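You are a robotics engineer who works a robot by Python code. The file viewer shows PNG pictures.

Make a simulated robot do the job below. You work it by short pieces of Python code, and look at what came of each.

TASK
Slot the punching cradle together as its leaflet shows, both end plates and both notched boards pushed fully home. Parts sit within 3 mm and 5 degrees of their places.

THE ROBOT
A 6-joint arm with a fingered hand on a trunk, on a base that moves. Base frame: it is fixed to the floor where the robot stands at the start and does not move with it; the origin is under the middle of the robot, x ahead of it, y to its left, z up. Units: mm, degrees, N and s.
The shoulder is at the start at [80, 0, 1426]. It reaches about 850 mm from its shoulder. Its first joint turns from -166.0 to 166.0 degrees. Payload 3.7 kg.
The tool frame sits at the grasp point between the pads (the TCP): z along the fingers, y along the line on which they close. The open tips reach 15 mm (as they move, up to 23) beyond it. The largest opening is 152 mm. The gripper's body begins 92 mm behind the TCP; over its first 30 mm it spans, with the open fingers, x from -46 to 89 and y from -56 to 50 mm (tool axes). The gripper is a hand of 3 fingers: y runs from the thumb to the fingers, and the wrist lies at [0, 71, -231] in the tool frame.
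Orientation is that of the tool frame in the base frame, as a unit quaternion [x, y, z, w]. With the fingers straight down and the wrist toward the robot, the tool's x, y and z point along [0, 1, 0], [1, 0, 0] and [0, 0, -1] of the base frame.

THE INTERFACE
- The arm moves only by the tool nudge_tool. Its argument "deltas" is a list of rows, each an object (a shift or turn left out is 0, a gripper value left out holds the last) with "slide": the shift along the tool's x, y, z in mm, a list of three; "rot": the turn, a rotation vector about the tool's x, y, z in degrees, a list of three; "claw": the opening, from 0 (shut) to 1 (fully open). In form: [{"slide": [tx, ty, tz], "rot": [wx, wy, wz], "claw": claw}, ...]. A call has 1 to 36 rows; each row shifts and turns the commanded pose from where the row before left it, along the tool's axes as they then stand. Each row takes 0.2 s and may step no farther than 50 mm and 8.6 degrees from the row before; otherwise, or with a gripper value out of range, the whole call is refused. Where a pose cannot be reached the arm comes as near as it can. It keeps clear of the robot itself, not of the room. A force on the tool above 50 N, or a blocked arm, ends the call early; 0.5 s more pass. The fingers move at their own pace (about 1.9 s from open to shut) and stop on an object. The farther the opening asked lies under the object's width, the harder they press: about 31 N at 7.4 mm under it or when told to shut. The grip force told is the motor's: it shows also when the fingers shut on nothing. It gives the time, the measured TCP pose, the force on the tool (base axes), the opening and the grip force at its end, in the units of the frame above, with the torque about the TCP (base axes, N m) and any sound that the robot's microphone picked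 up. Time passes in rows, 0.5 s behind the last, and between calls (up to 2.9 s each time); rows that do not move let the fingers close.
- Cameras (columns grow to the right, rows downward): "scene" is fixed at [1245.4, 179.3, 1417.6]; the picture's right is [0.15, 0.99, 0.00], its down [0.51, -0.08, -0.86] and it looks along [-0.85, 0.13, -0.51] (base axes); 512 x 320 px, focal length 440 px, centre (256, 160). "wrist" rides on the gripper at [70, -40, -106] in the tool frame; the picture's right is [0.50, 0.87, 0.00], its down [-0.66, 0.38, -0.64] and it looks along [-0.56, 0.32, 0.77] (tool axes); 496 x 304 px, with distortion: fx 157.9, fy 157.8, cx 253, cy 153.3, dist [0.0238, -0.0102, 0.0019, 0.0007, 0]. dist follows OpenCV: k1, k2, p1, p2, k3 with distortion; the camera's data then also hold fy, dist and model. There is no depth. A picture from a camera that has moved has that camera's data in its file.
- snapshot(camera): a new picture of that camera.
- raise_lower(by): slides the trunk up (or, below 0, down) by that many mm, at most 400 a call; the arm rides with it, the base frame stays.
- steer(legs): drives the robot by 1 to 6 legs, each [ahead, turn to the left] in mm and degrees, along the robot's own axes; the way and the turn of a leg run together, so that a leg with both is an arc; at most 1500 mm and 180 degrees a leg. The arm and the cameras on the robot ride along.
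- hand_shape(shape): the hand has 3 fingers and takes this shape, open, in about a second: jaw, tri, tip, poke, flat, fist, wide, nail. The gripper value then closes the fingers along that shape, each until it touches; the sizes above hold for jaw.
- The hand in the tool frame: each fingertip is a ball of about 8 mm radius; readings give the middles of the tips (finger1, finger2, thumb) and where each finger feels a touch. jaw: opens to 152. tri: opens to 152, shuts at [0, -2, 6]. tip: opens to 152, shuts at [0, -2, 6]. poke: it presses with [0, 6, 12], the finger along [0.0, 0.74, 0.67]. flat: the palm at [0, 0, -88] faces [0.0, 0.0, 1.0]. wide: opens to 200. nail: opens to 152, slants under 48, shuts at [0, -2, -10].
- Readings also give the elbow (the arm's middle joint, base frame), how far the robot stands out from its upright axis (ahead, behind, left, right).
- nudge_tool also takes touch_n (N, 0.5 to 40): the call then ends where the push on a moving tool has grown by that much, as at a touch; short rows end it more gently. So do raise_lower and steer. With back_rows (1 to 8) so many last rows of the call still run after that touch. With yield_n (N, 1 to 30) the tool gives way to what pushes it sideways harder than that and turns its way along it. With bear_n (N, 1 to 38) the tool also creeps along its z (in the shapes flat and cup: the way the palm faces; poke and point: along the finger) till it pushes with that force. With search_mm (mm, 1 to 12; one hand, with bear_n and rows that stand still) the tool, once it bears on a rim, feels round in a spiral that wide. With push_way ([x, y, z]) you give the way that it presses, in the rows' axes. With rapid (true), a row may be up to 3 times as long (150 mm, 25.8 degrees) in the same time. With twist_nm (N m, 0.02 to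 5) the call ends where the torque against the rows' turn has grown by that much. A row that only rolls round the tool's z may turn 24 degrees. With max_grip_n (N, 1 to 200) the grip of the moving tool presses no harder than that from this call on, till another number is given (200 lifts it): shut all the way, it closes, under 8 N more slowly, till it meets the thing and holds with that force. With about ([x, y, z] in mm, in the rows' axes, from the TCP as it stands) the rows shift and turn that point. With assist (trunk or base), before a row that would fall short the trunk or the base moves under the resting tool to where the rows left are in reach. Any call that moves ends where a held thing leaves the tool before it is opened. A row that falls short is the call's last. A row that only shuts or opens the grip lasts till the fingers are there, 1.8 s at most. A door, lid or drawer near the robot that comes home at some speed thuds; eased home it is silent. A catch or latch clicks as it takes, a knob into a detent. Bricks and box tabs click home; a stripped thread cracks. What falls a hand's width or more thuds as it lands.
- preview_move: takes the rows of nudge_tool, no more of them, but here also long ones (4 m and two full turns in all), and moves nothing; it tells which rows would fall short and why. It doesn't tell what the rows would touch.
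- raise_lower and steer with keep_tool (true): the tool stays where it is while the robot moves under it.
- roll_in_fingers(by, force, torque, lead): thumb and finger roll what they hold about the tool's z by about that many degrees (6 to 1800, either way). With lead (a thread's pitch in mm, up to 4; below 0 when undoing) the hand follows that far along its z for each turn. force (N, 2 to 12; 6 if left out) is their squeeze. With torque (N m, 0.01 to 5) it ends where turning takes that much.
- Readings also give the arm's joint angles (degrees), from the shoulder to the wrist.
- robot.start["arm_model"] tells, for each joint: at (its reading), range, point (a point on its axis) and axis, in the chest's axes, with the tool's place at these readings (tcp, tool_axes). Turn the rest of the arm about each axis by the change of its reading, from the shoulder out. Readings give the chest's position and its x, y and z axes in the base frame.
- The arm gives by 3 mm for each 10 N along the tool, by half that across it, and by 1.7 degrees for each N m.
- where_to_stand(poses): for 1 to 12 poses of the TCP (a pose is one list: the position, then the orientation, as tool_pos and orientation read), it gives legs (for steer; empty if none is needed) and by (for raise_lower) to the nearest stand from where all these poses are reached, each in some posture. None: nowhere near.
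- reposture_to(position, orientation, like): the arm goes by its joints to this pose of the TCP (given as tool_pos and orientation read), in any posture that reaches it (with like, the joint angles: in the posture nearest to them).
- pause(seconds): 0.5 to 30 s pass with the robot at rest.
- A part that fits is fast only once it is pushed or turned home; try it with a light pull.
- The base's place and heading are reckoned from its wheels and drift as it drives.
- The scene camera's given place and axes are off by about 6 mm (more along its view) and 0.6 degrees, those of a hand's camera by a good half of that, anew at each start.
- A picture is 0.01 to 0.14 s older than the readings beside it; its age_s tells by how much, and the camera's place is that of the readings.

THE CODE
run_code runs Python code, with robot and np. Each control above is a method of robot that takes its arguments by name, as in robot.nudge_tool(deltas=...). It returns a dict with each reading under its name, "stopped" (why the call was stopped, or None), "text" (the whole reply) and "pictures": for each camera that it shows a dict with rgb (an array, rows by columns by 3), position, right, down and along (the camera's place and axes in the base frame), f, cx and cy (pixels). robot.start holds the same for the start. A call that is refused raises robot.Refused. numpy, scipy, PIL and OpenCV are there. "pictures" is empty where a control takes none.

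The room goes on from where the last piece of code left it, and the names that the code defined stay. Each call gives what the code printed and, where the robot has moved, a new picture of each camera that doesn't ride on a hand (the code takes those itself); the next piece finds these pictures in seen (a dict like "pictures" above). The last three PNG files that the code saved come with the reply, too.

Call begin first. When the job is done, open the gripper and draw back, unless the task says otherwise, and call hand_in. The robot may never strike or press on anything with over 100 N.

Request:
begin()

```text
The code runs in /workdir/runs/start0.
clock: 0.0
tool_pos: [430.5, 20.5, 797.4]
orientation: [0.707, 0.707, -0.001, 0.0]
wrist_force: [0.4, -0.2, -0.4]
ft_torque: [0.06, 0.0, -0.01]
opening: 151.9
grip_force: 0.0
shape: jaw
fingertips: [[73.0, 42.1, 5.5], [-73.0, 41.6, 6.5], [0.3, -83.7, 5.1]]
joint angles: [-2.7, 25.3, 0.0, 49.2, 1.9, -114.5, 2.9]
elbow: [257.7, 10.1, 1131.4]
trunk travel left (down, up): [-786.0, 54.0]
robot x, y, heading: [-0.6, 1.1, 0.0]
stands out: [552.0, 268.0, 304.0, 304.0]
chest position: [-0.4, -0.4, 1425.7]
chest axes: [[1.0, 0.0, 0.0], [0.0, 1.0, 0.0], [0.0, 0.0, 1.0]]
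at 0 s; pictures: scene
```

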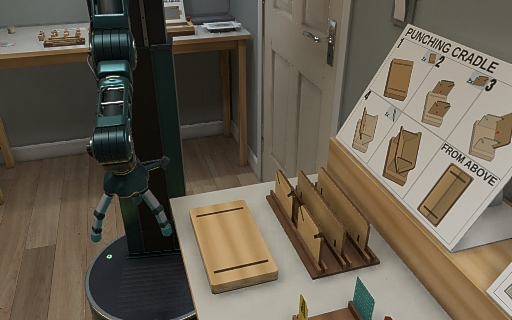

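```python
from PIL import Image
import numpy as np, cv2
print(robot.start.keys())
print(robot.start['arm_model'])
s=robot.snapshot(camera='scene'); p=s['pictures']['scene']
print({k:v for k,v in p.items() if k!='rgb'})
Image.fromarray(p['rgb']).resize((1536,960),Image.LANCZOS).save('scene.png')
Image.fromarray(p['rgb'][10:260,320:512]).resize((192*5,250*5),Image.LANCZOS).save('leaf.png')
w=robot.snapshot(camera='wrist')['pictures']['wrist']
print({k:v for k,v in w.items() if k!='rgb'})
Image.fromarray(w['rgb']).resize((496*3,304*3),Image.LANCZOS).save('wrist.png')
```

```text
dict_keys(['stopped', 'text', 'clock', 'tool_pos', 'orientation', 'wrist_force', 'ft_torque', 'opening', 'grip_force', 'shape', 'fingertips', 'joint angles', 'elbow', 'trunk travel left (down, up)', 'robot x, y, heading', 'stands out', 'chest position', 'chest axes', 'pictures', 'arm_model'])
{'at': [-2.71, 25.28, 0.0, 49.24, 1.92, -114.47, 2.88], 'range': [[-164.0, 164.0], [-66.0, 124.0], [0.0, 0.0], [2.0, 147.0], [-164.0, 164.0], [-115.0, 55.0], [-172.0, 172.0]], 'point': [[80.0, 0.0, 98.3], [80.0, 0.0, 0.1], [123.7, 2.1, -92.5], [257.2, 8.4, -293.6], [328.5, 11.8, -349.7], [499.8, 19.9, -397.2], [454.9, 19.9, -450.8]], 'axis': [[0.0, 0.0, -1.0], [0.0473, -0.9989, 0.0], [0.0, 0.0, 0.0], [0.0473, -0.9989, 0.0], [0.9627, 0.0456, -0.2668], [0.0383, -0.9987, -0.0323], [-0.6426, 0.0001, -0.7662]], 'slides': [False, False, False, False, False, False, False], 'tcp': [429.2, 19.9, -627.8], 'tool_axes': [[0.0002, 1.0, 0.0], [1.0, -0.0002, 0.0002], [0.0002, 0.0, -1.0]]}
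{'position': array([1245.4,  179.3, 1417.6]), 'right': array([0.1488, 0.9889, 0.    ]), 'down': array([ 0.506 , -0.0761, -0.8592]), 'along': array([-0.8496,  0.1278, -0.5117]), 'f': 439.6, 'cx': 256.0, 'cy': 160.0, 'age_s': 0.017}
{'position': array([388.4,  89.8, 902.6]), 'right': array([0.8655, 0.5009, 0.0019]), 'down': array([ 0.3825, -0.6633,  0.6432]), 'along': array([ 0.3234, -0.556 , -0.7657]), 'f': 157.9, 'cx': 253.0, 'cy': 153.3, 'fy': 157.8, 'dist': array([ 0.0238, -0.0102,  0.0019,  0.0007,  0.    ]), 'model': 'radial', 'age_s': 0.027}
at 0 s; pictures: scene.png, leaf.png, wrist.png
```

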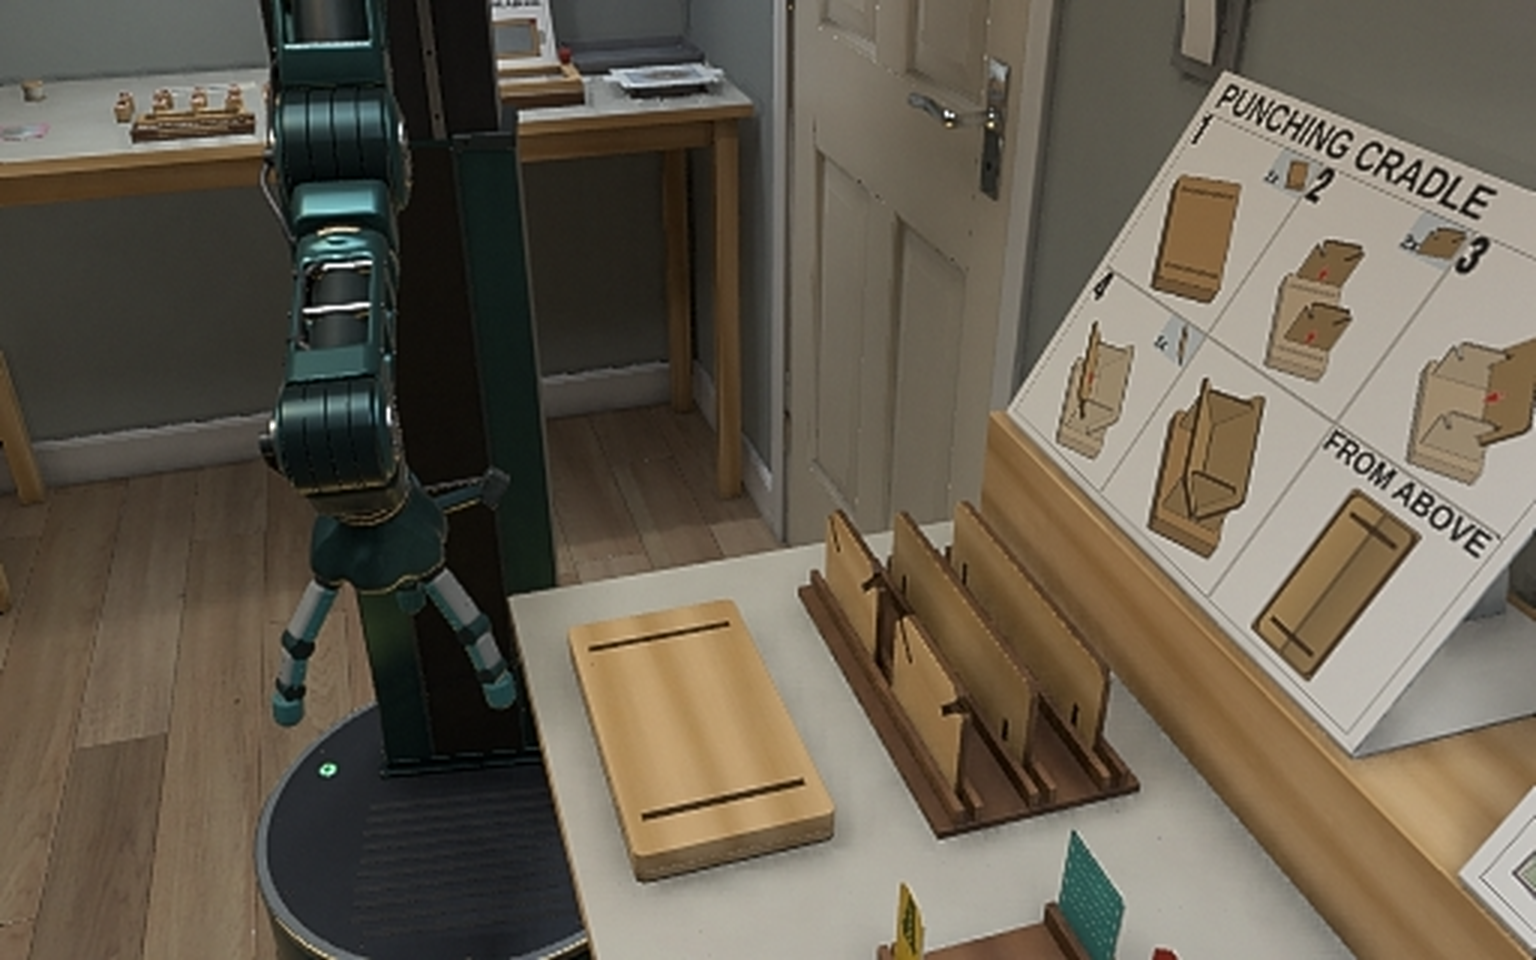

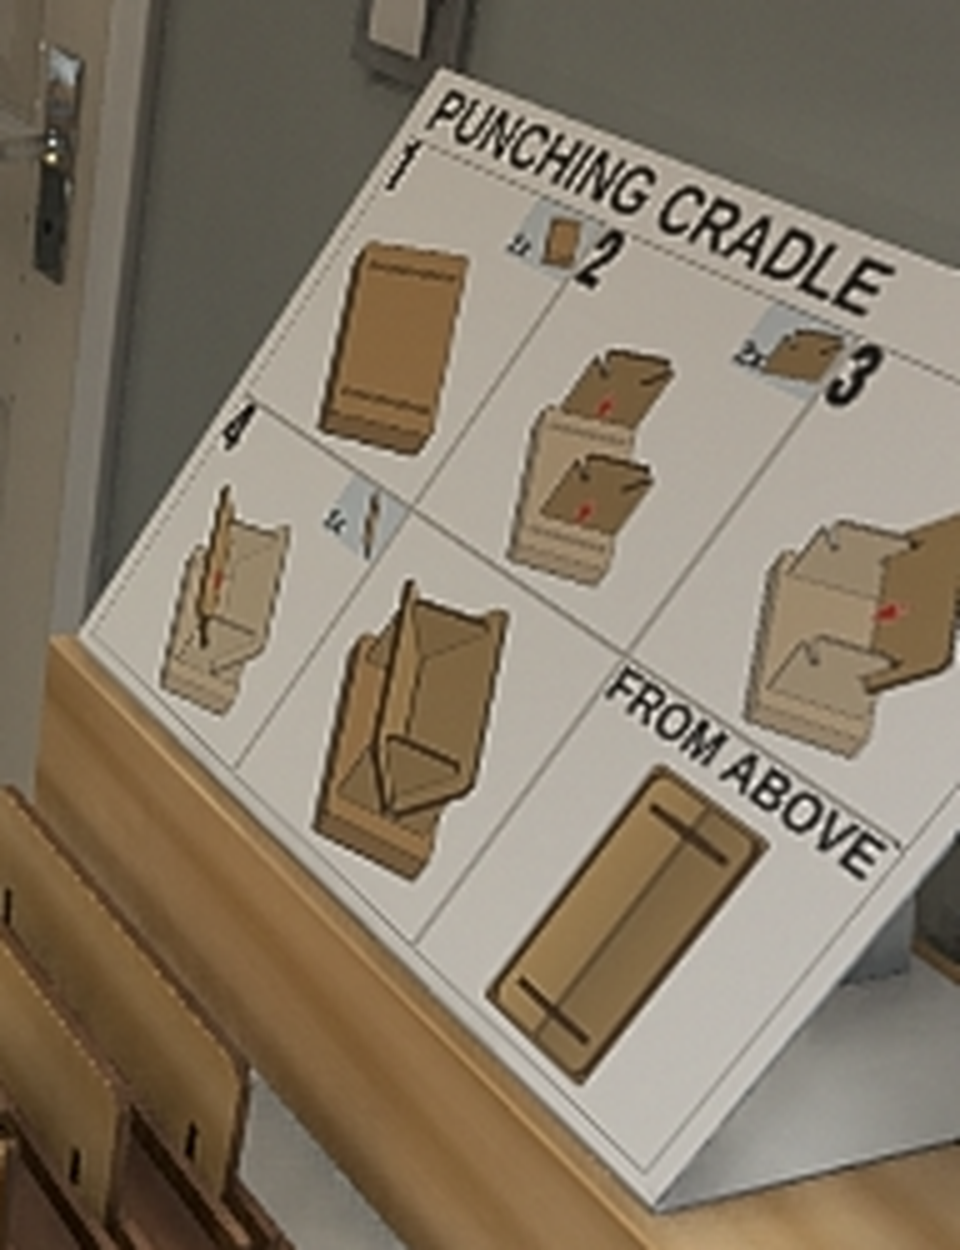

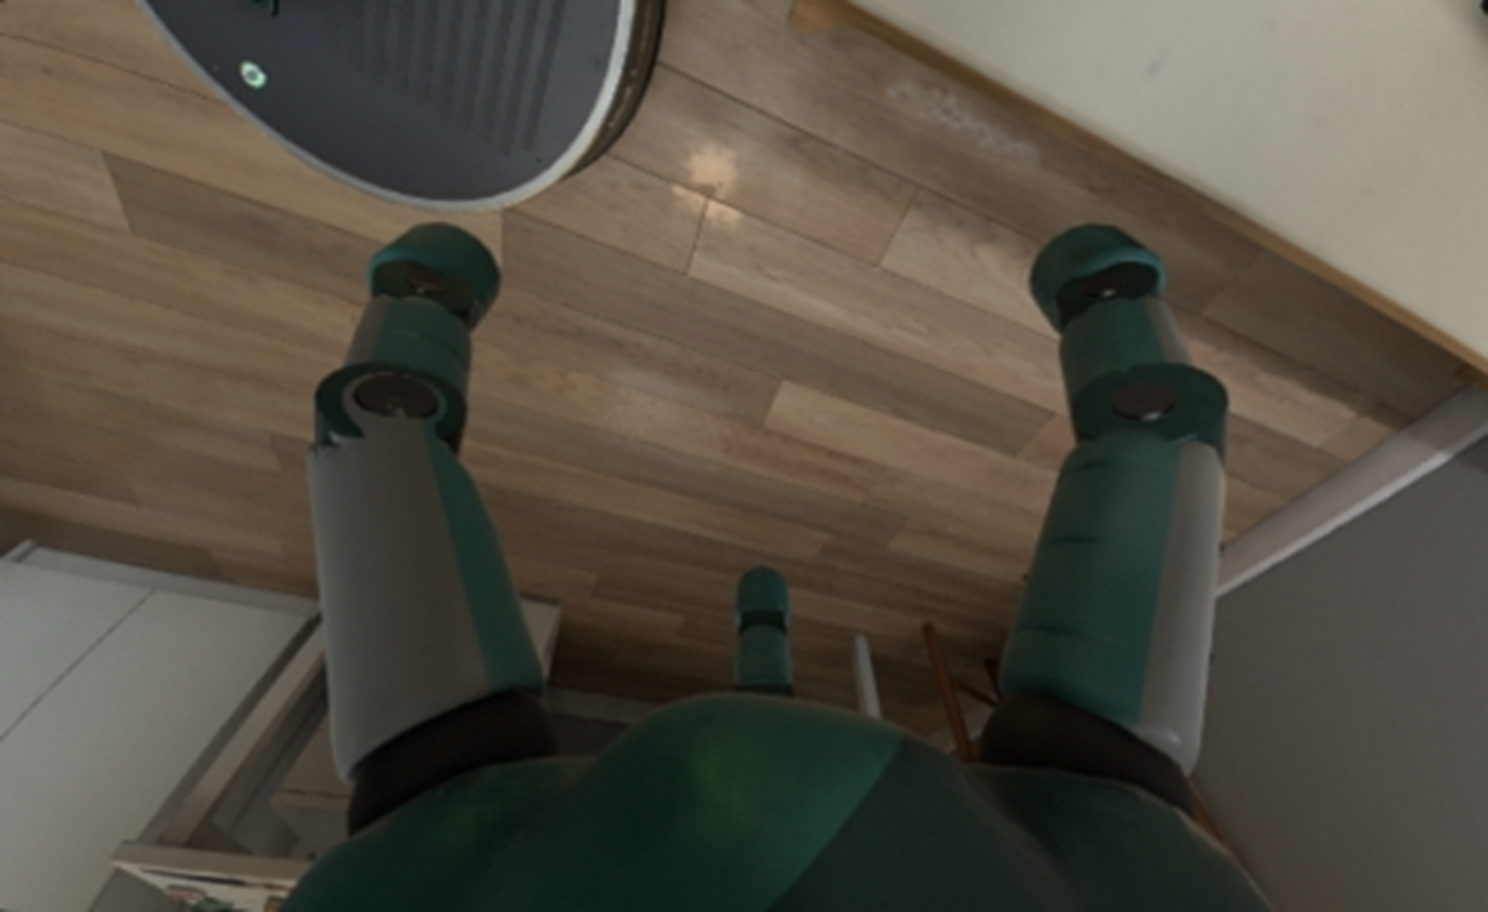

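```python
from scipy.spatial.transform import Rotation as Rot
from scipy.optimize import least_squares
import pickle, time
np.set_printoptions(precision=2,suppress=True,linewidth=160)
def ray(p,u,v):
    if 'dist' in p:
        K=np.array([[p['f'],0,p['cx']],[0,p['fy'],p['cy']],[0,0,1]])
        n=cv2.undistortPoints(np.array([[[u,v]]],float),K,np.array(p['dist']))[0,0]
    else: n=[(u-p['cx'])/p['f'],(v-p['cy'])/p['f']]
    d=np.array(p['along'])+n[0]*np.array(p['right'])+n[1]*np.array(p['down'])
    return d/np.linalg.norm(d)
def onz(p,u,v,z):
    d=ray(p,u,v); o=np.array(p['position']); return o+d*(z-o[2])/d[2]
def proj(p,X):
    X=np.atleast_2d(X)-np.array(p['position'])
    c=np.stack([X@p['right'],X@p['down'],X@p['along']],1)
    x=c[:,0]/c[:,2]; y=c[:,1]/c[:,2]
    if 'dist' in p:
        k1,k2,p1,p2,k3=p['dist']; r2=x*x+y*y; f=1+k1*r2+k2*r2**2+k3*r2**3
        x,y=x*f+2*p1*x*y+p2*(r2+2*x*x), y*f+p1*(r2+2*y*y)+2*p2*x*y
    return np.stack([p['cx']+p['f']*x,p['cy']+p.get('fy',p['f'])*y],1)
S0=p; W0=w
for z in (650,700,750,800):
    print(z,onz(S0,170,199,z),onz(S0,198,319,z),onz(W0,290,2,z),onz(W0,494,118,z))
    print('   base',onz(S0,190,209,z+25),onz(S0,245,200,z+25),onz(S0,278,270,z+25),onz(S0,211,287,z+25))
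print(robot.start['text'])
```

```text
650 [156.76  84.76 650.  ] [604.96 151.12 650.  ] [417.72 124.77 650.  ] [820.35 189.45 650.  ]
   base [248.45 143.66 675.  ] [229.11 300.32 675.  ] [514.2  341.01 675.  ] [543.13 183.78 675.  ]
700 [227.67  90.92 700.  ] [646.68 152.95 700.  ] [411.92 117.85 700.  ] [734.85 169.73 700.  ]
   base [315.57 146.06 725.  ] [297.54 292.17 725.  ] [563.43 330.12 725.  ] [590.42 183.48 725.  ]
750 [298.58  97.07 750.  ] [688.39 154.79 750.  ] [406.12 110.93 750.  ] [649.35 150.   750.  ]
   base [382.7  148.46 775.  ] [365.97 284.02 775.  ] [612.67 319.23 775.  ] [637.7  183.18 775.  ]
800 [369.5  103.23 800.  ] [730.11 156.62 800.  ] [400.31 104.01 800.  ] [563.85 130.28 800.  ]
   base [449.83 150.86 825.  ] [434.4  275.87 825.  ] [661.9  308.35 825.  ] [684.99 182.88 825.  ]
clock: 0.0
tool_pos: [430.5, 20.5, 797.4]
orientation: [0.707, 0.707, -0.001, 0.0]
wrist_force: [0.4, -0.2, -0.4]
ft_torque: [0.06, 0.0, -0.01]
opening: 151.9
grip_force: 0.0
shape: jaw
fingertips: [[73.0, 42.1, 5.5], [-73.0, 41.6, 6.5], [0.3, -83.7, 5.1]]
joint angles: [-2.7, 25.3, 0.0, 49.2, 1.9, -114.5, 2.9]
elbow: [257.7, 10.1, 1131.4]
trunk travel left (down, up): [-786.0, 54.0]
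robot x, y, heading: [-0.6, 1.1, 0.0]
stands out: [552.0, 268.0, 304.0, 304.0]
chest position: [-0.4, -0.4, 1425.7]
chest axes: [[1.0, 0.0, 0.0], [0.0, 1.0, 0.0], [0.0, 0.0, 1.0]]
at 0 s; pictures: none, as the robot has not moved
```

```python
AM=robot.start['arm_model']
JI=[0,1,3,4,5,6]
q_at=np.array(AM['at']); P_=np.array(AM['point']); A_=np.array(AM['axis']); RNG=np.array(AM['range'])
R_at=np.array(AM['tool_axes']).T; T_at=np.array(AM['tcp'])
def fk(q,chest=None,full=False):
    R=np.eye(3); t=np.zeros(3); pts=[]
    for i in JI:
        a=A_[i]/np.linalg.norm(A_[i])
        Ri=Rot.from_rotvec(a*np.radians(q[i]-q_at[i])).as_matrix()
        pts.append(R@P_[i]+t)
        ti=P_[i]-Ri@P_[i]
        t=R@ti+t; R=R@Ri
    c=np.array(last['chest position']) if chest is None else np.array(chest)
    C=np.array(last['chest axes']).T
    if full: return C@(R@T_at+t)+c, C@R@R_at, [C@x+c for x in pts]
    return C@(R@T_at+t)+c, C@R@R_at
def ik(pos,R,q0=None,chest=None):
    q0=np.array(last['joint angles'] if q0 is None else q0,float)
    def f(x):
        q=np.zeros(7); q[JI]=x
        p,Rr=fk(q,chest)
        return np.r_[p-pos,np.degrees(Rot.from_matrix(Rr@R.T).as_rotvec())*3]
    lo=RNG[JI,0]; hi=RNG[JI,1]
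    r=least_squares(f,np.clip(q0[JI],lo+.01,hi-.01),bounds=(lo,hi),max_nfev=60)
    q=np.zeros(7); q[JI]=r.x
    return q,np.linalg.norm(r.fun)
last=robot.start
def pose(r=None):
    r=last if r is None else r
    return np.array(r['tool_pos'],float),Rot.from_quat(r['orientation']).as_matrix()
def show(r):
    print('t',r.get('clock'),'pos',r['tool_pos'],'q',r['orientation'],'F',r['wrist_force'],'T',r['ft_torque'],'open',r['opening'],'grip',r['grip_force'],'J',r['joint angles'],'stopped',r['stopped'])
def rows_to(p0,R0,p1,R1,step=40,astep=7,claw=None,n=None):
    rv=Rot.from_matrix(R0.T@R1).as_rotvec()
    if n is None: n=max(1,int(np.ceil(np.linalg.norm(p1-p0)/step)),int(np.ceil(np.degrees(np.linalg.norm(rv))/astep)))
    rows=[]; R=R0.copy()
    for i in range(n):
        d={'slide':[float(x) for x in R.T@((p1-p0)/n)],'rot':[float(x) for x in np.degrees(rv)/n]}
        if claw is not None: d['claw']=claw
        rows.append(d); R=R@Rot.from_rotvec(rv/n).as_matrix()
    return rows
def nudge(rows,quiet=False,**kw):
    global last
    r=robot.nudge_tool(deltas=rows,**kw); last=r
    if not quiet: show(r)
    return r
def goto(p1,R1=None,step=40,astep=7,claw=None,quiet=False,**kw):
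    p0,R0=pose()
    if R1 is None: R1=R0
    rows=rows_to(p0,R0,np.array(p1,float),R1,step,astep,claw)
    for i in range(0,len(rows),36):
        r=nudge(rows[i:i+36],quiet=quiet,**kw)
        if r['stopped']: break
    return r
def prev(p1,R1=None):
    p0,R0=pose()
    if R1 is None: R1=R0
    rows=rows_to(p0,R0,np.array(p1,float),R1)
    r=robot.preview_move(deltas=rows); print(r['text']); return r
PICS={}
def snap(name,cam='wrist',n=1,scale=3,save=True):
    ps=[robot.snapshot(camera=cam)['pictures'][cam] for i in range(n)]
    p=dict(ps[-1]); p['rgb']=np.mean([x['rgb'].astype(np.float32) for x in ps],0).round().astype(np.uint8)
    p['tool']=pose(); PICS[name]=p
    if save:
        h,w_=p['rgb'].shape[:2]
        Image.fromarray(p['rgb']).resize((w_*scale,h*scale),Image.BICUBIC).save(name+'.png')
    return p
Rdown=np.array([[0,1,0],[1,0,0],[0,0,-1.]]).T
def Rz(a): return Rot.from_euler('z',a,degrees=True).as_matrix()
def Rx(a): return Rot.from_euler('x',a,degrees=True).as_matrix()
def Ry(a): return Rot.from_euler('y',a,degrees=True).as_matrix()
print(fk(q_at))
for yaw in range(-180,180,30):
  for pos in ([500,230,830],[500,400,830]):
    best=[]
    for q0 in ([-30,30,0,50,0,-90,0],[-30,30,0,50,60,-60,-90],[-30,30,0,50,-60,-60,90],[-30,30,0,50,0,-30,170],[-30,30,0,50,0,-30,-170]):
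        q,e=ik(np.array(pos,float),Rz(yaw)@Rdown,q0); best.append((round(e,1),q))
    best.sort(key=lambda x:x[0]); print(yaw,pos,best[0])
```

```text
(array([428.8,  19.5, 797.9]), array([[ 0.,  1.,  0.],
       [ 1., -0.,  0.],
       [ 0.,  0., -1.]]))
-180 [500, 230, 830] (np.float64(0.0), array([ -33.37,   22.38,    0.  ,   61.44,  -26.67,  -51.97, -136.03]))
-180 [500, 400, 830] (np.float64(27.7), array([-48.21,  48.04,   0.  ,  13.47, -48.9 , -36.85, -97.66]))
-150 [500, 230, 830] (np.float64(8.9), array([-26.92,  20.22,   0.  ,  64.71,   6.55, -45.02, 172.  ]))
-150 [500, 400, 830] (np.float64(16.9), array([ -45.29,   47.58,    0.  ,   13.47,  -27.2 ,  -20.76, -142.6 ]))
-120 [500, 230, 830] (np.float64(0.0), array([-23.72,  22.78,   0.  ,  60.8 ,  28.41, -53.09, 132.65]))
-120 [500, 400, 830] (np.float64(17.5), array([-41.58,  47.6 ,   0.  ,  13.47,  31.31, -21.93, 136.38]))
-90 [500, 230, 830] (np.float64(0.0), array([-20.8 ,  29.85,   0.  ,  48.62,  40.44, -67.88,  98.57]))
-90 [500, 400, 830] (np.float64(29.1), array([-38.8 ,  48.11,   0.  ,  13.47,  49.33, -38.48,  94.97]))
-60 [500, 230, 830] (np.float64(0.6), array([-20.38,  47.2 ,   0.  ,  13.48,  41.34, -73.53,  63.56]))
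-60 [500, 400, 830] (np.float64(46.4), array([-37.72,  49.05,   0.  ,  13.47,  47.05, -54.79,  71.56]))
-30 [500, 230, 830] (np.float64(17.4), array([-22.28,  48.3 ,   0.  ,  13.47,  30.48, -84.78,  42.96]))
-30 [500, 400, 830] (np.float64(64.1), array([-38.2 ,  50.19,   0.  ,  13.47,  37.72, -68.24,  51.62]))
0 [500, 230, 830] (np.float64(28.6), array([-25.3 ,  49.13,   0.  ,  13.47,  15.93, -92.05,  21.52]))
0 [500, 400, 830] (np.float64(78.1), array([-39.89,  51.19,   0.  ,  13.48,  24.21, -78.03,  31.41]))
30 [500, 230, 830] (np.float64(32.3), array([-28.88,  49.42,   0.  ,  13.47,  -0.72, -94.46,  -0.97]))
30 [500, 400, 830] (np.float64(85.6), array([-42.36,  51.76,   0.  ,  13.48,   7.88, -83.2 ,   9.98]))
60 [500, 230, 830] (np.float64(27.9), array([-32.43,  49.07,   0.  ,  13.47, -17.27, -91.61, -23.4 ]))
60 [500, 400, 830] (np.float64(85.2), array([-45.09,  51.73,   0.  ,  13.47,  -9.47, -82.94, -12.03]))
90 [500, 230, 830] (np.float64(16.1), array([-35.37,  48.21,   0.  ,  13.47, -31.57, -83.96, -44.74]))
90 [500, 400, 830] (np.float64(77.0), array([-47.51,  51.11,   0.  ,  13.47, -25.61, -77.29, -33.35]))
120 [500, 230, 830] (np.float64(0.0), array([-37.13,  43.36,   0.  ,  21.96, -41.16, -75.69, -68.52]))
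120 [500, 400, 830] (np.float64(62.6), array([-49.1 ,  50.08,   0.  ,  13.47, -38.79, -67.12, -53.47]))
150 [500, 230, 830] (np.float64(0.0), array([ -36.49,   29.07,    0.  ,   50.02,  -39.94,  -66.63, -101.21]))
150 [500, 400, 830] (np.float64(44.7), array([-49.45,  48.95,   0.  ,  13.47, -47.63, -53.38, -73.51]))
at 0 s; pictures: none, as the robot has not moved
```

```python
def simpath(p1,R1,p0=None,R0=None,q=None,chest=None,n=12,verbose=True):
    if p0 is None: p0,R0=pose()
    q=np.array(last['joint angles'] if q is None else q,float)
    rv=Rot.from_matrix(R0.T@R1).as_rotvec(); worst=0
    for i in range(1,n+1):
        s=i/n; q,e=ik(p0+(np.array(p1)-p0)*s,R0@Rot.from_rotvec(rv*s).as_matrix(),q,chest); worst=max(worst,e)
        if verbose: print(round(s,2),q.round(0),round(e,1))
    return q,worst
r=robot.raise_lower(by=54); last=r; show(r)
simpath([440,20,870],Rz(90)@Rdown)
prev([440,20,870],Rz(90)@Rdown)
```

```text
t 1.2 pos [428.3, 20.3, 851.8] q [0.707, 0.707, -0.001, 0.0] F [-0.2, 0.3, -0.5] T [-0.03, 0.01, 0.0] open 151.9 grip 0.0 J [-2.7, 25.3, 0.0, 49.3, 1.9, -114.5, 2.9] stopped None
0.08 [  -4.   25.    0.   50.   -3. -115.   -4.] 0.4
0.17 [  -5.   25.    0.   50.   -7. -115.  -10.] 0.4
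0.25 [  -6.   24.    0.   52.  -11. -115.  -17.] 0.0
0.33 [  -8.   24.    0.   53.  -16. -114.  -24.] 0.0
0.42 [  -9.   23.    0.   55.  -20. -113.  -31.] 0.0
0.5 [ -10.   22.    0.   57.  -24. -112.  -38.] 0.0
0.58 [ -11.   21.    0.   60.  -27. -110.  -44.] 0.0
0.67 [ -12.   19.    0.   62.  -30. -108.  -51.] 0.0
0.75 [ -12.   18.    0.   65.  -33. -105.  -57.] 0.0
0.83 [ -13.   16.    0.   67.  -35. -102.  -64.] 0.0
0.92 [-14.  15.   0.  70. -37. -99. -70.] 0.0
1.0 [-14.  13.   0.  72. -39. -96. -76.] 0.0
every row is in reach
fingertips at the last pose, as now bent (base frame): [[368.0, 62.0, 864.0], [514.0, 62.0, 864.0], [441.0, -64.0, 864.0]]
at 1 s; pictures: scene
```

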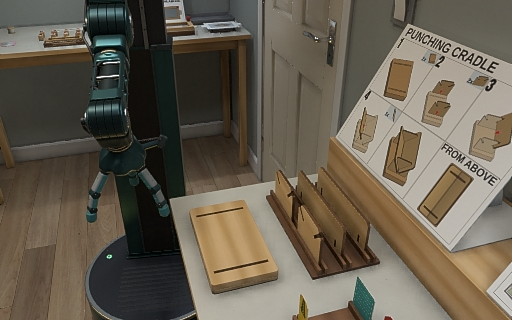

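```python
goto([440,20,870],Rz(90)@Rdown)
q,e=simpath([500,200,960],Rz(158)@Rdown,n=6)
if e<1:
    goto([470,80,940],Rz(140)@Rdown)
    goto([500,200,960],Rz(158)@Rdown)
    snap('w1',n=3)
```

```text
t 4.4 pos [439.2, 21.3, 870.2] q [0.001, 1.0, 0.001, 0.001] F [0.4, 0.3, 0.4] T [-0.01, 0.01, 0.01] open 151.9 grip 0.1 J [-14.2, 13.3, 0.0, 72.4, -38.7, -95.6, -76.2] stopped None
0.17 [-19.  13.   0.  76. -40. -94. -84.] 0.0
0.33 [-22.  14.   0.  78. -40. -91. -91.] 0.0
0.5 [-26.  15.   0.  79. -39. -88. -99.] 0.0
0.67 [ -28.   17.    0.   80.  -38.  -85. -107.] 0.0
0.83 [ -31.   19.    0.   80.  -36.  -81. -116.] 0.0
1.0 [ -33.   21.    0.   80.  -32.  -77. -125.] 0.0
t 6.5 pos [474.0, 79.1, 940.4] q [-0.424, 0.906, -0.002, -0.002] F [0.3, 0.6, 0.5] T [0.01, 0.0, -0.01] open 151.9 grip 0.1 J [-20.3, 10.8, 0.0, 91.3, -34.5, -81.3, -121.1] stopped None
t 7.9 pos [495.5, 197.1, 959.0] q [-0.558, 0.83, 0.003, 0.002] F [-0.3, 0.1, 0.2] T [0.0, 0.01, 0.02] open 151.9 grip 0.0 J [-32.4, 20.4, 0.0, 81.1, -32.0, -77.5, -125.1] stopped None
at 8 s; pictures: scene, w1.png
```

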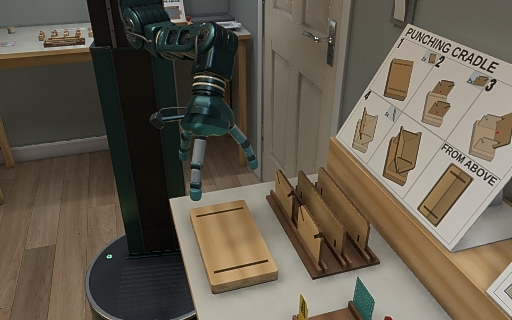

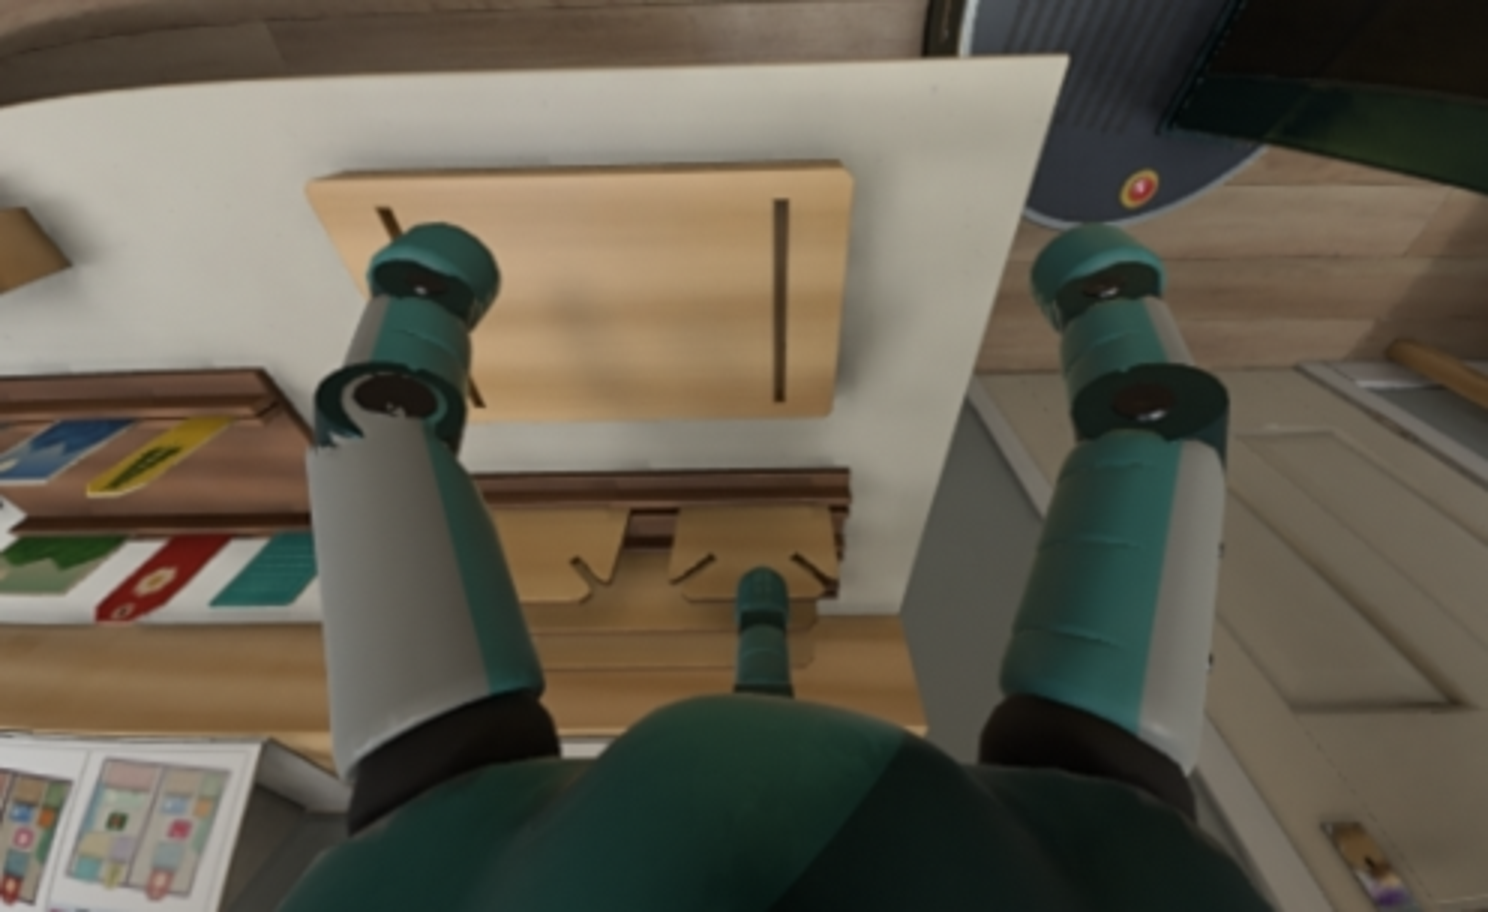

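```python
def read():
    global last
    r=robot.pause(seconds=0.5); last=r; return r
def go(p1,R1=None,tol=0.6,it=2,quiet=False,**kw):
    p0,R0=pose()
    if R1 is None: R1=R0
    p1=np.array(p1,float)
    r=goto(p1,R1,quiet=True,**kw)
    if r['stopped']: show(r); return r
    r=read()
    kw.pop('claw',None)
    for i in range(it):
        p,R=pose(); e=np.linalg.norm(p-p1); a=np.degrees(Rot.from_matrix(R.T@R1).magnitude())
        if e<tol and a<0.3: break
        if e>15: break
        r=goto(p1,R1,quiet=True,**kw)
        if r['stopped']: show(r); return r
        r=read()
    if not quiet: show(r)
    return r
show(read())
TA=8.5
def Ru(a): return Rz(TA)@Rx(a)@Rz(-TA)
R1=Ru(50)@Rz(158)@Rdown
q,e=simpath([490,420,1050],R1,n=6)
```

```text
t 8.4 pos [495.8, 197.2, 958.9] q [-0.558, 0.83, 0.003, 0.002] F [-0.1, -0.1, 0.2] T [0.01, -0.03, -0.03] open 151.9 grip 0.1 J [-32.4, 20.3, 0.0, 81.1, -32.0, -77.5, -125.0] stopped None
0.17 [ -32.   22.    0.   83.  -25.  -78. -123.] 0.0
0.33 [ -33.   23.    0.   84.  -18.  -78. -121.] 0.0
0.5 [ -33.   24.    0.   84.  -12.  -76. -118.] 0.0
0.67 [ -33.   25.    0.   82.   -6.  -73. -115.] 0.0
0.83 [ -34.   27.    0.   80.    0.  -69. -111.] 0.0
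1.0 [ -35.   28.    0.   77.    6.  -63. -109.] 0.0
at 8 s; pictures: scene
```

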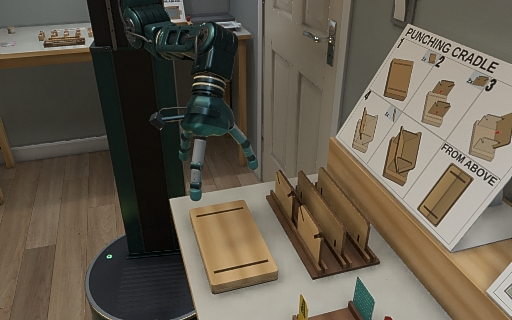

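```python
def tri(obs):
    A=np.zeros((3,3)); b=np.zeros(3)
    for p,u,v in obs:
        d=ray(p,u,v); M=np.eye(3)-np.outer(d,d); A+=M; b+=M@np.array(p['position'])
    X=np.linalg.solve(A,b)
    return X,[np.round(proj(p,X)[0]-[u,v],1) for p,u,v in obs]
def z3(p,u,v,s=3): return (p,(u+.5)/s-.5,(v+.5)/s-.5)
W1=PICS['w1']
print('riser',tri([z3(S0,993,412),z3(W1,925,730)]))
print('tablecorner',tri([z3(S0,510,597),z3(W1,1068,54)]))
print('slotA',tri([z3(S0,589,649),z3(W1,781,199)]),tri([z3(S0,729,624),z3(W1,779,402)]))
print('slotB',tri([z3(S0,642,817),z3(W1,383,208)]),tri([z3(S0,804,782),z3(W1,479,406)]))
for z in (850,870,890): print(z,onz(S0,336,138,z),onz(S0,451,251,z))
```

```text
riser (array([319.16, 505.61, 910.25]), [array([ 0. , -0.3]), array([-0.2, -0.3])])
tablecorner (array([384.09, 101.36, 811.31]), [array([-1.1,  0.1]), array([-1.1,  2.7])])
slotA (array([490.41, 162.11, 834.88]), [array([-0.7,  0.3]), array([0. , 1.3])]) (array([473.96, 265.03, 833.02]), [array([-0.3,  0.3]), array([0.1, 0.5])])
slotB (array([659.74, 188.9 , 835.11]), [array([-0.5,  0.2]), array([0.3, 0.8])]) (array([644.49, 290.86, 834.21]), [array([-0.5,  0.4]), array([0.2, 0.7])])
850 [218.66 556.62 850.  ] [686.62 632.61 850.  ]
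870 [254.83 543.32 870.  ] [706.31 616.63 870.  ]
890 [291.01 530.03 890.  ] [725.99 600.66 890.  ]
at 8 s; pictures: none, as the robot has not moved
```

```python
go([495,220,1030],Ru(20)@Rz(158)@Rdown)
R1=Ru(58)@Rz(158)@Rdown
q,e=simpath([500,470,1080],R1,n=4)
if e<1:
    go([500,470,1080],R1)
    p=snap('leafw',n=3,save=False)
    Image.fromarray(p['rgb'][::-1,::-1]).resize((496*3,304*3),Image.BICUBIC).save('leafw.png')
```

```text
t 12.0 pos [493.0, 220.9, 1029.9] q [-0.551, 0.816, 0.157, 0.072] F [-0.5, -0.1, -1.0] T [-0.03, 0.0, -0.02] open 151.9 grip 0.1 J [-24.9, 20.0, 0.0, 97.4, -11.5, -85.8, -129.4] stopped None
0.25 [ -28.   23.    0.   93.   -5.  -82. -122.] 0.0
0.5 [ -30.   26.    0.   87.    0.  -76. -116.] 0.0
0.75 [ -33.   29.    0.   79.    6.  -68. -110.] 0.0
1.0 [ -37.   33.    0.   69.   11.  -56. -106.] 0.0
t 16.6 pos [500.9, 470.9, 1081.6] q [-0.49, 0.724, 0.438, 0.21] F [0.3, -0.9, 0.0] T [0.01, -0.01, -0.02] open 151.9 grip 0.1 J [-36.6, 33.5, 0.0, 68.1, 11.3, -55.6, -106.1] stopped None
at 17 s; pictures: scene, leafw.png
```

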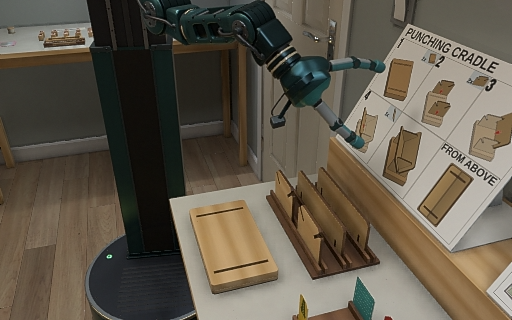

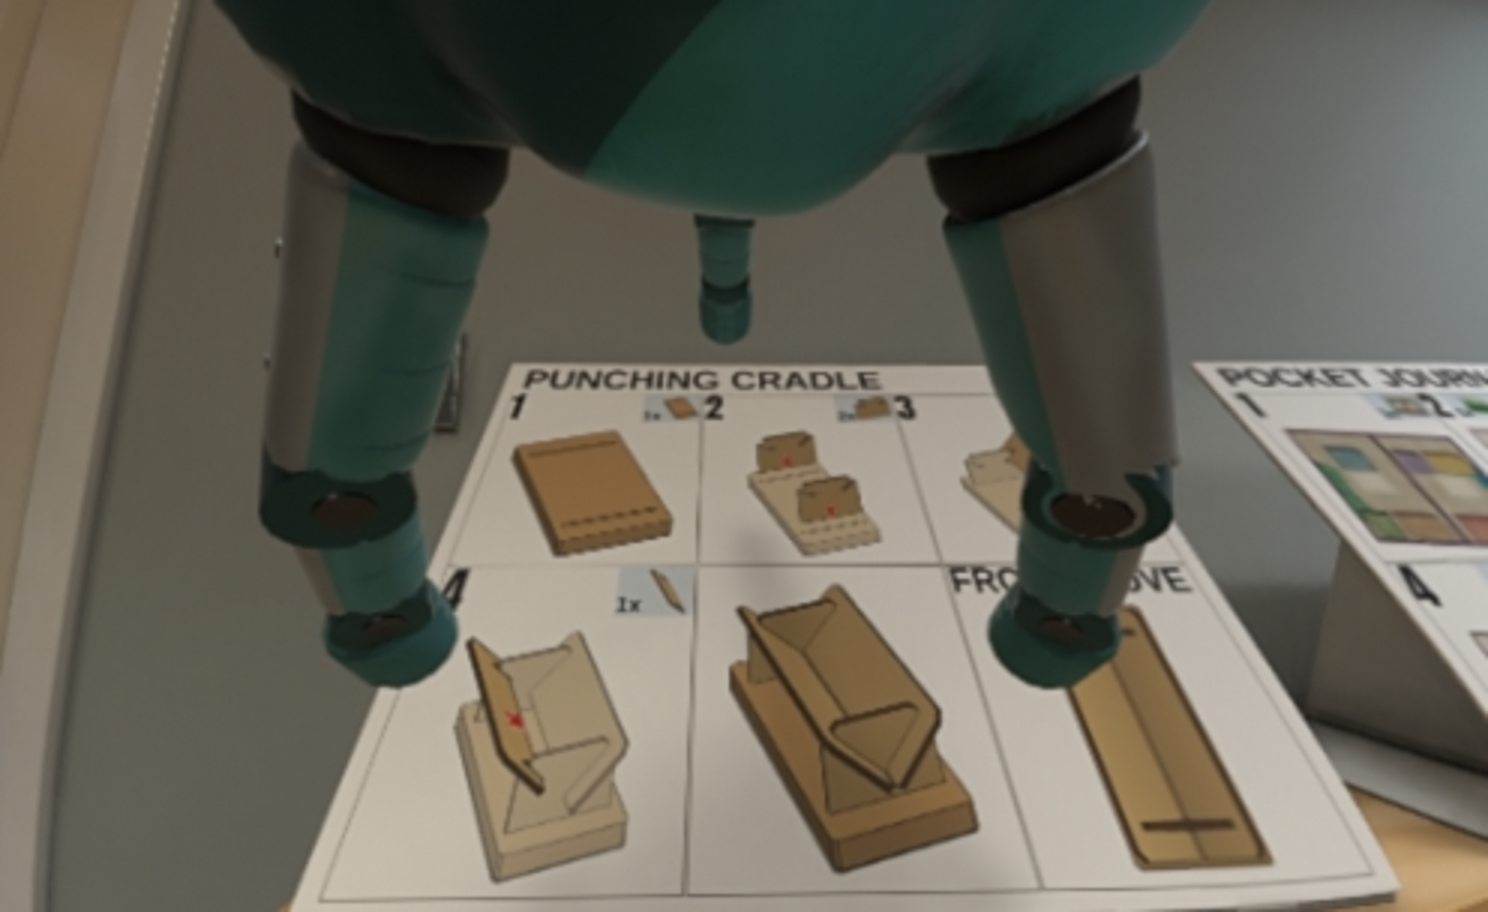

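```python
R1=Ru(45)@Rz(158)@Rdown
q,e=simpath([600,530,1130],R1,n=3)
if e<1:
    go([600,530,1130],R1)
    p=snap('leafw2',n=3,save=False)
    Image.fromarray(p['rgb'][::-1,::-1]).resize((496*3,304*3),Image.BICUBIC).save('leafw2.png')
```

```text
0.33 [ -37.   44.    0.   55.    7.  -55. -106.] 0.0
0.67 [ -38.   58.    0.   31.    4.  -48. -106.] 0.0
1.0 [ -39.   68.    0.   13.   -5.  -39. -100.] 20.4
at 17 s; pictures: none, as the robot has not moved
```

```python
R1=Ru(55)@Rz(152)@Rdown
q,e=simpath([585,520,1120],R1,n=3)
if e<1:
    go([585,520,1120],R1)
    p=snap('leafw2',n=3,save=False)
    Image.fromarray(p['rgb'][::-1,::-1]).resize((496*3,304*3),Image.BICUBIC).save('leafw2.png')
```

```text
0.33 [ -36.   41.    0.   57.   10.  -55. -105.] 0.0
0.67 [ -36.   51.    0.   41.   10.  -50. -105.] 0.0
1.0 [ -37.   66.    0.   13.    9.  -37. -104.] 7.9
at 17 s; pictures: none, as the robot has not moved
```

```python
R1=Ru(58)@Rz(148)@Rdown
q,e=simpath([570,505,1115],R1,n=3)
if e<1:
    go([570,505,1115],R1)
    p=snap('leafw2',n=3,save=False)
    Image.fromarray(p['rgb'][::-1,::-1]).resize((496*3,304*3),Image.BICUBIC).save('leafw2.png')
```

```text
0.33 [ -36.   40.    0.   60.   11.  -56. -104.] 0.0
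0.67 [ -36.   47.    0.   48.   11.  -54. -103.] 0.0
1.0 [ -35.   58.    0.   29.   13.  -48. -102.] 0.0
t 20.6 pos [569.2, 505.6, 1114.0] q [-0.425, 0.766, 0.452, 0.169] F [0.6, 0.1, 0.3] T [0.01, -0.02, 0.01] open 151.9 grip 0.2 J [-35.4, 58.1, 0.0, 27.8, 12.6, -47.2, -102.7] stopped None
at 21 s; pictures: scene, leafw2.png
```

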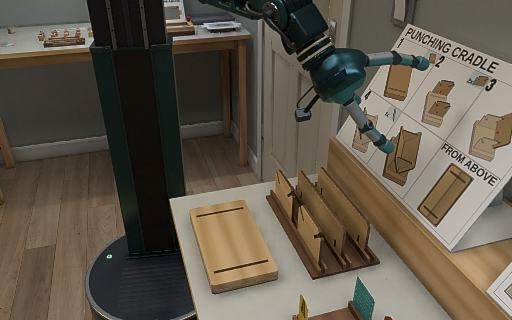

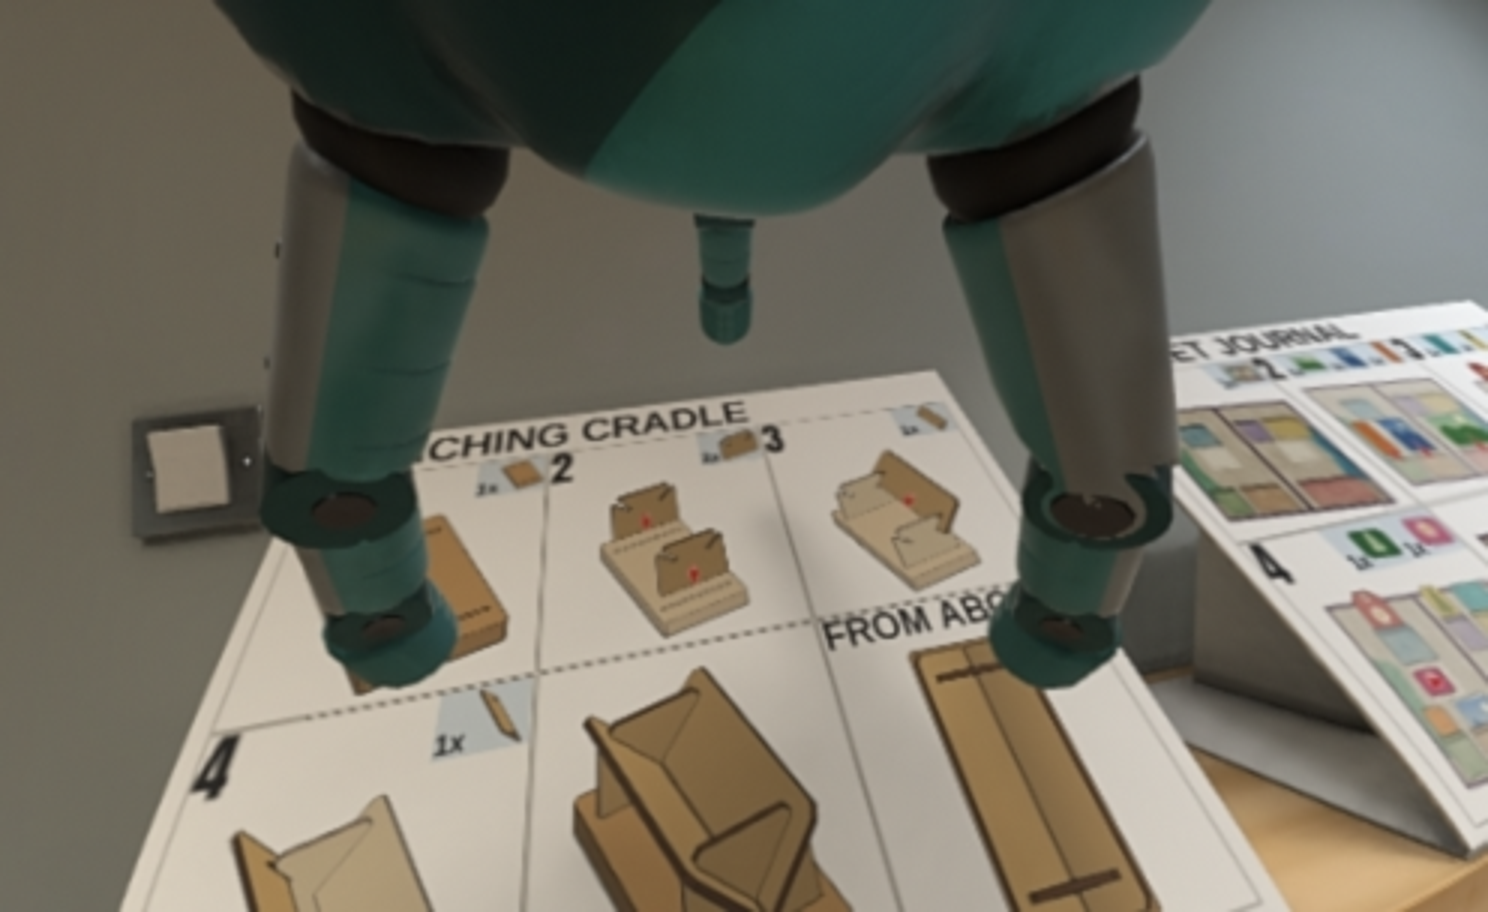

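```python
def snapr(name,n=3,scale=3):
    p=snap(name,n=n,save=True,scale=scale); return p
go([540,400,1070],Ru(25)@Rz(155)@Rdown)
R1=Rz(158)@Rdown
q,e=simpath([530,370,1020],R1,n=3)
if e<1:
    go([530,370,1020],R1); snapr('w2')
R1=Ru(25)@Rz(158)@Rdown
q,e=simpath([530,300,950],R1,n=3)
if e<1:
    go([540,300,1000],R1)
    go([540,300,940],R1); snapr('w3')
```

```text
t 24.6 pos [539.9, 400.6, 1069.9] q [-0.526, 0.822, 0.198, 0.089] F [0.8, 0.8, 0.7] T [-0.01, -0.02, -0.01] open 151.9 grip 0.1 J [-38.7, 44.5, 0.0, 60.4, -15.9, -76.4, -109.3] stopped None
0.33 [ -41.   46.    0.   55.  -23.  -77. -109.] 0.0
0.67 [ -44.   49.    0.   47.  -31.  -76. -109.] 0.0
1.0 [ -46.   53.    0.   33.  -38.  -73. -105.] 0.0
t 28.6 pos [530.4, 371.5, 1020.4] q [-0.562, 0.827, 0.0, -0.002] F [0.6, -0.5, 0.8] T [0.0, 0.02, 0.03] open 151.9 grip 0.0 J [-45.9, 53.2, 0.0, 33.2, -38.4, -73.1, -105.3] stopped None
0.33 [ -41.   42.    0.   51.  -30.  -72. -111.] 0.0
0.67 [ -36.   35.    0.   60.  -21.  -68. -114.] 0.0
1.0 [ -30.   29.    0.   63.  -11.  -61. -118.] 0.0
t 32.5 pos [540.2, 299.1, 998.9] q [-0.545, 0.811, 0.191, 0.092] F [0.6, -0.8, -0.4] T [-0.03, 0.04, 0.02] open 151.9 grip 0.1 J [-29.1, 30.9, 0.0, 71.1, -10.8, -70.0, -120.4] stopped None
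t 35.8 pos [540.8, 299.1, 939.8] q [-0.546, 0.81, 0.195, 0.091] F [1.0, -0.2, 0.3] T [0.01, 0.0, 0.02] open 151.9 grip 0.1 J [-29.0, 31.5, 0.0, 56.8, -11.7, -56.7, -117.8] stopped None
at 36 s; pictures: scene, w2.png, w3.png
```

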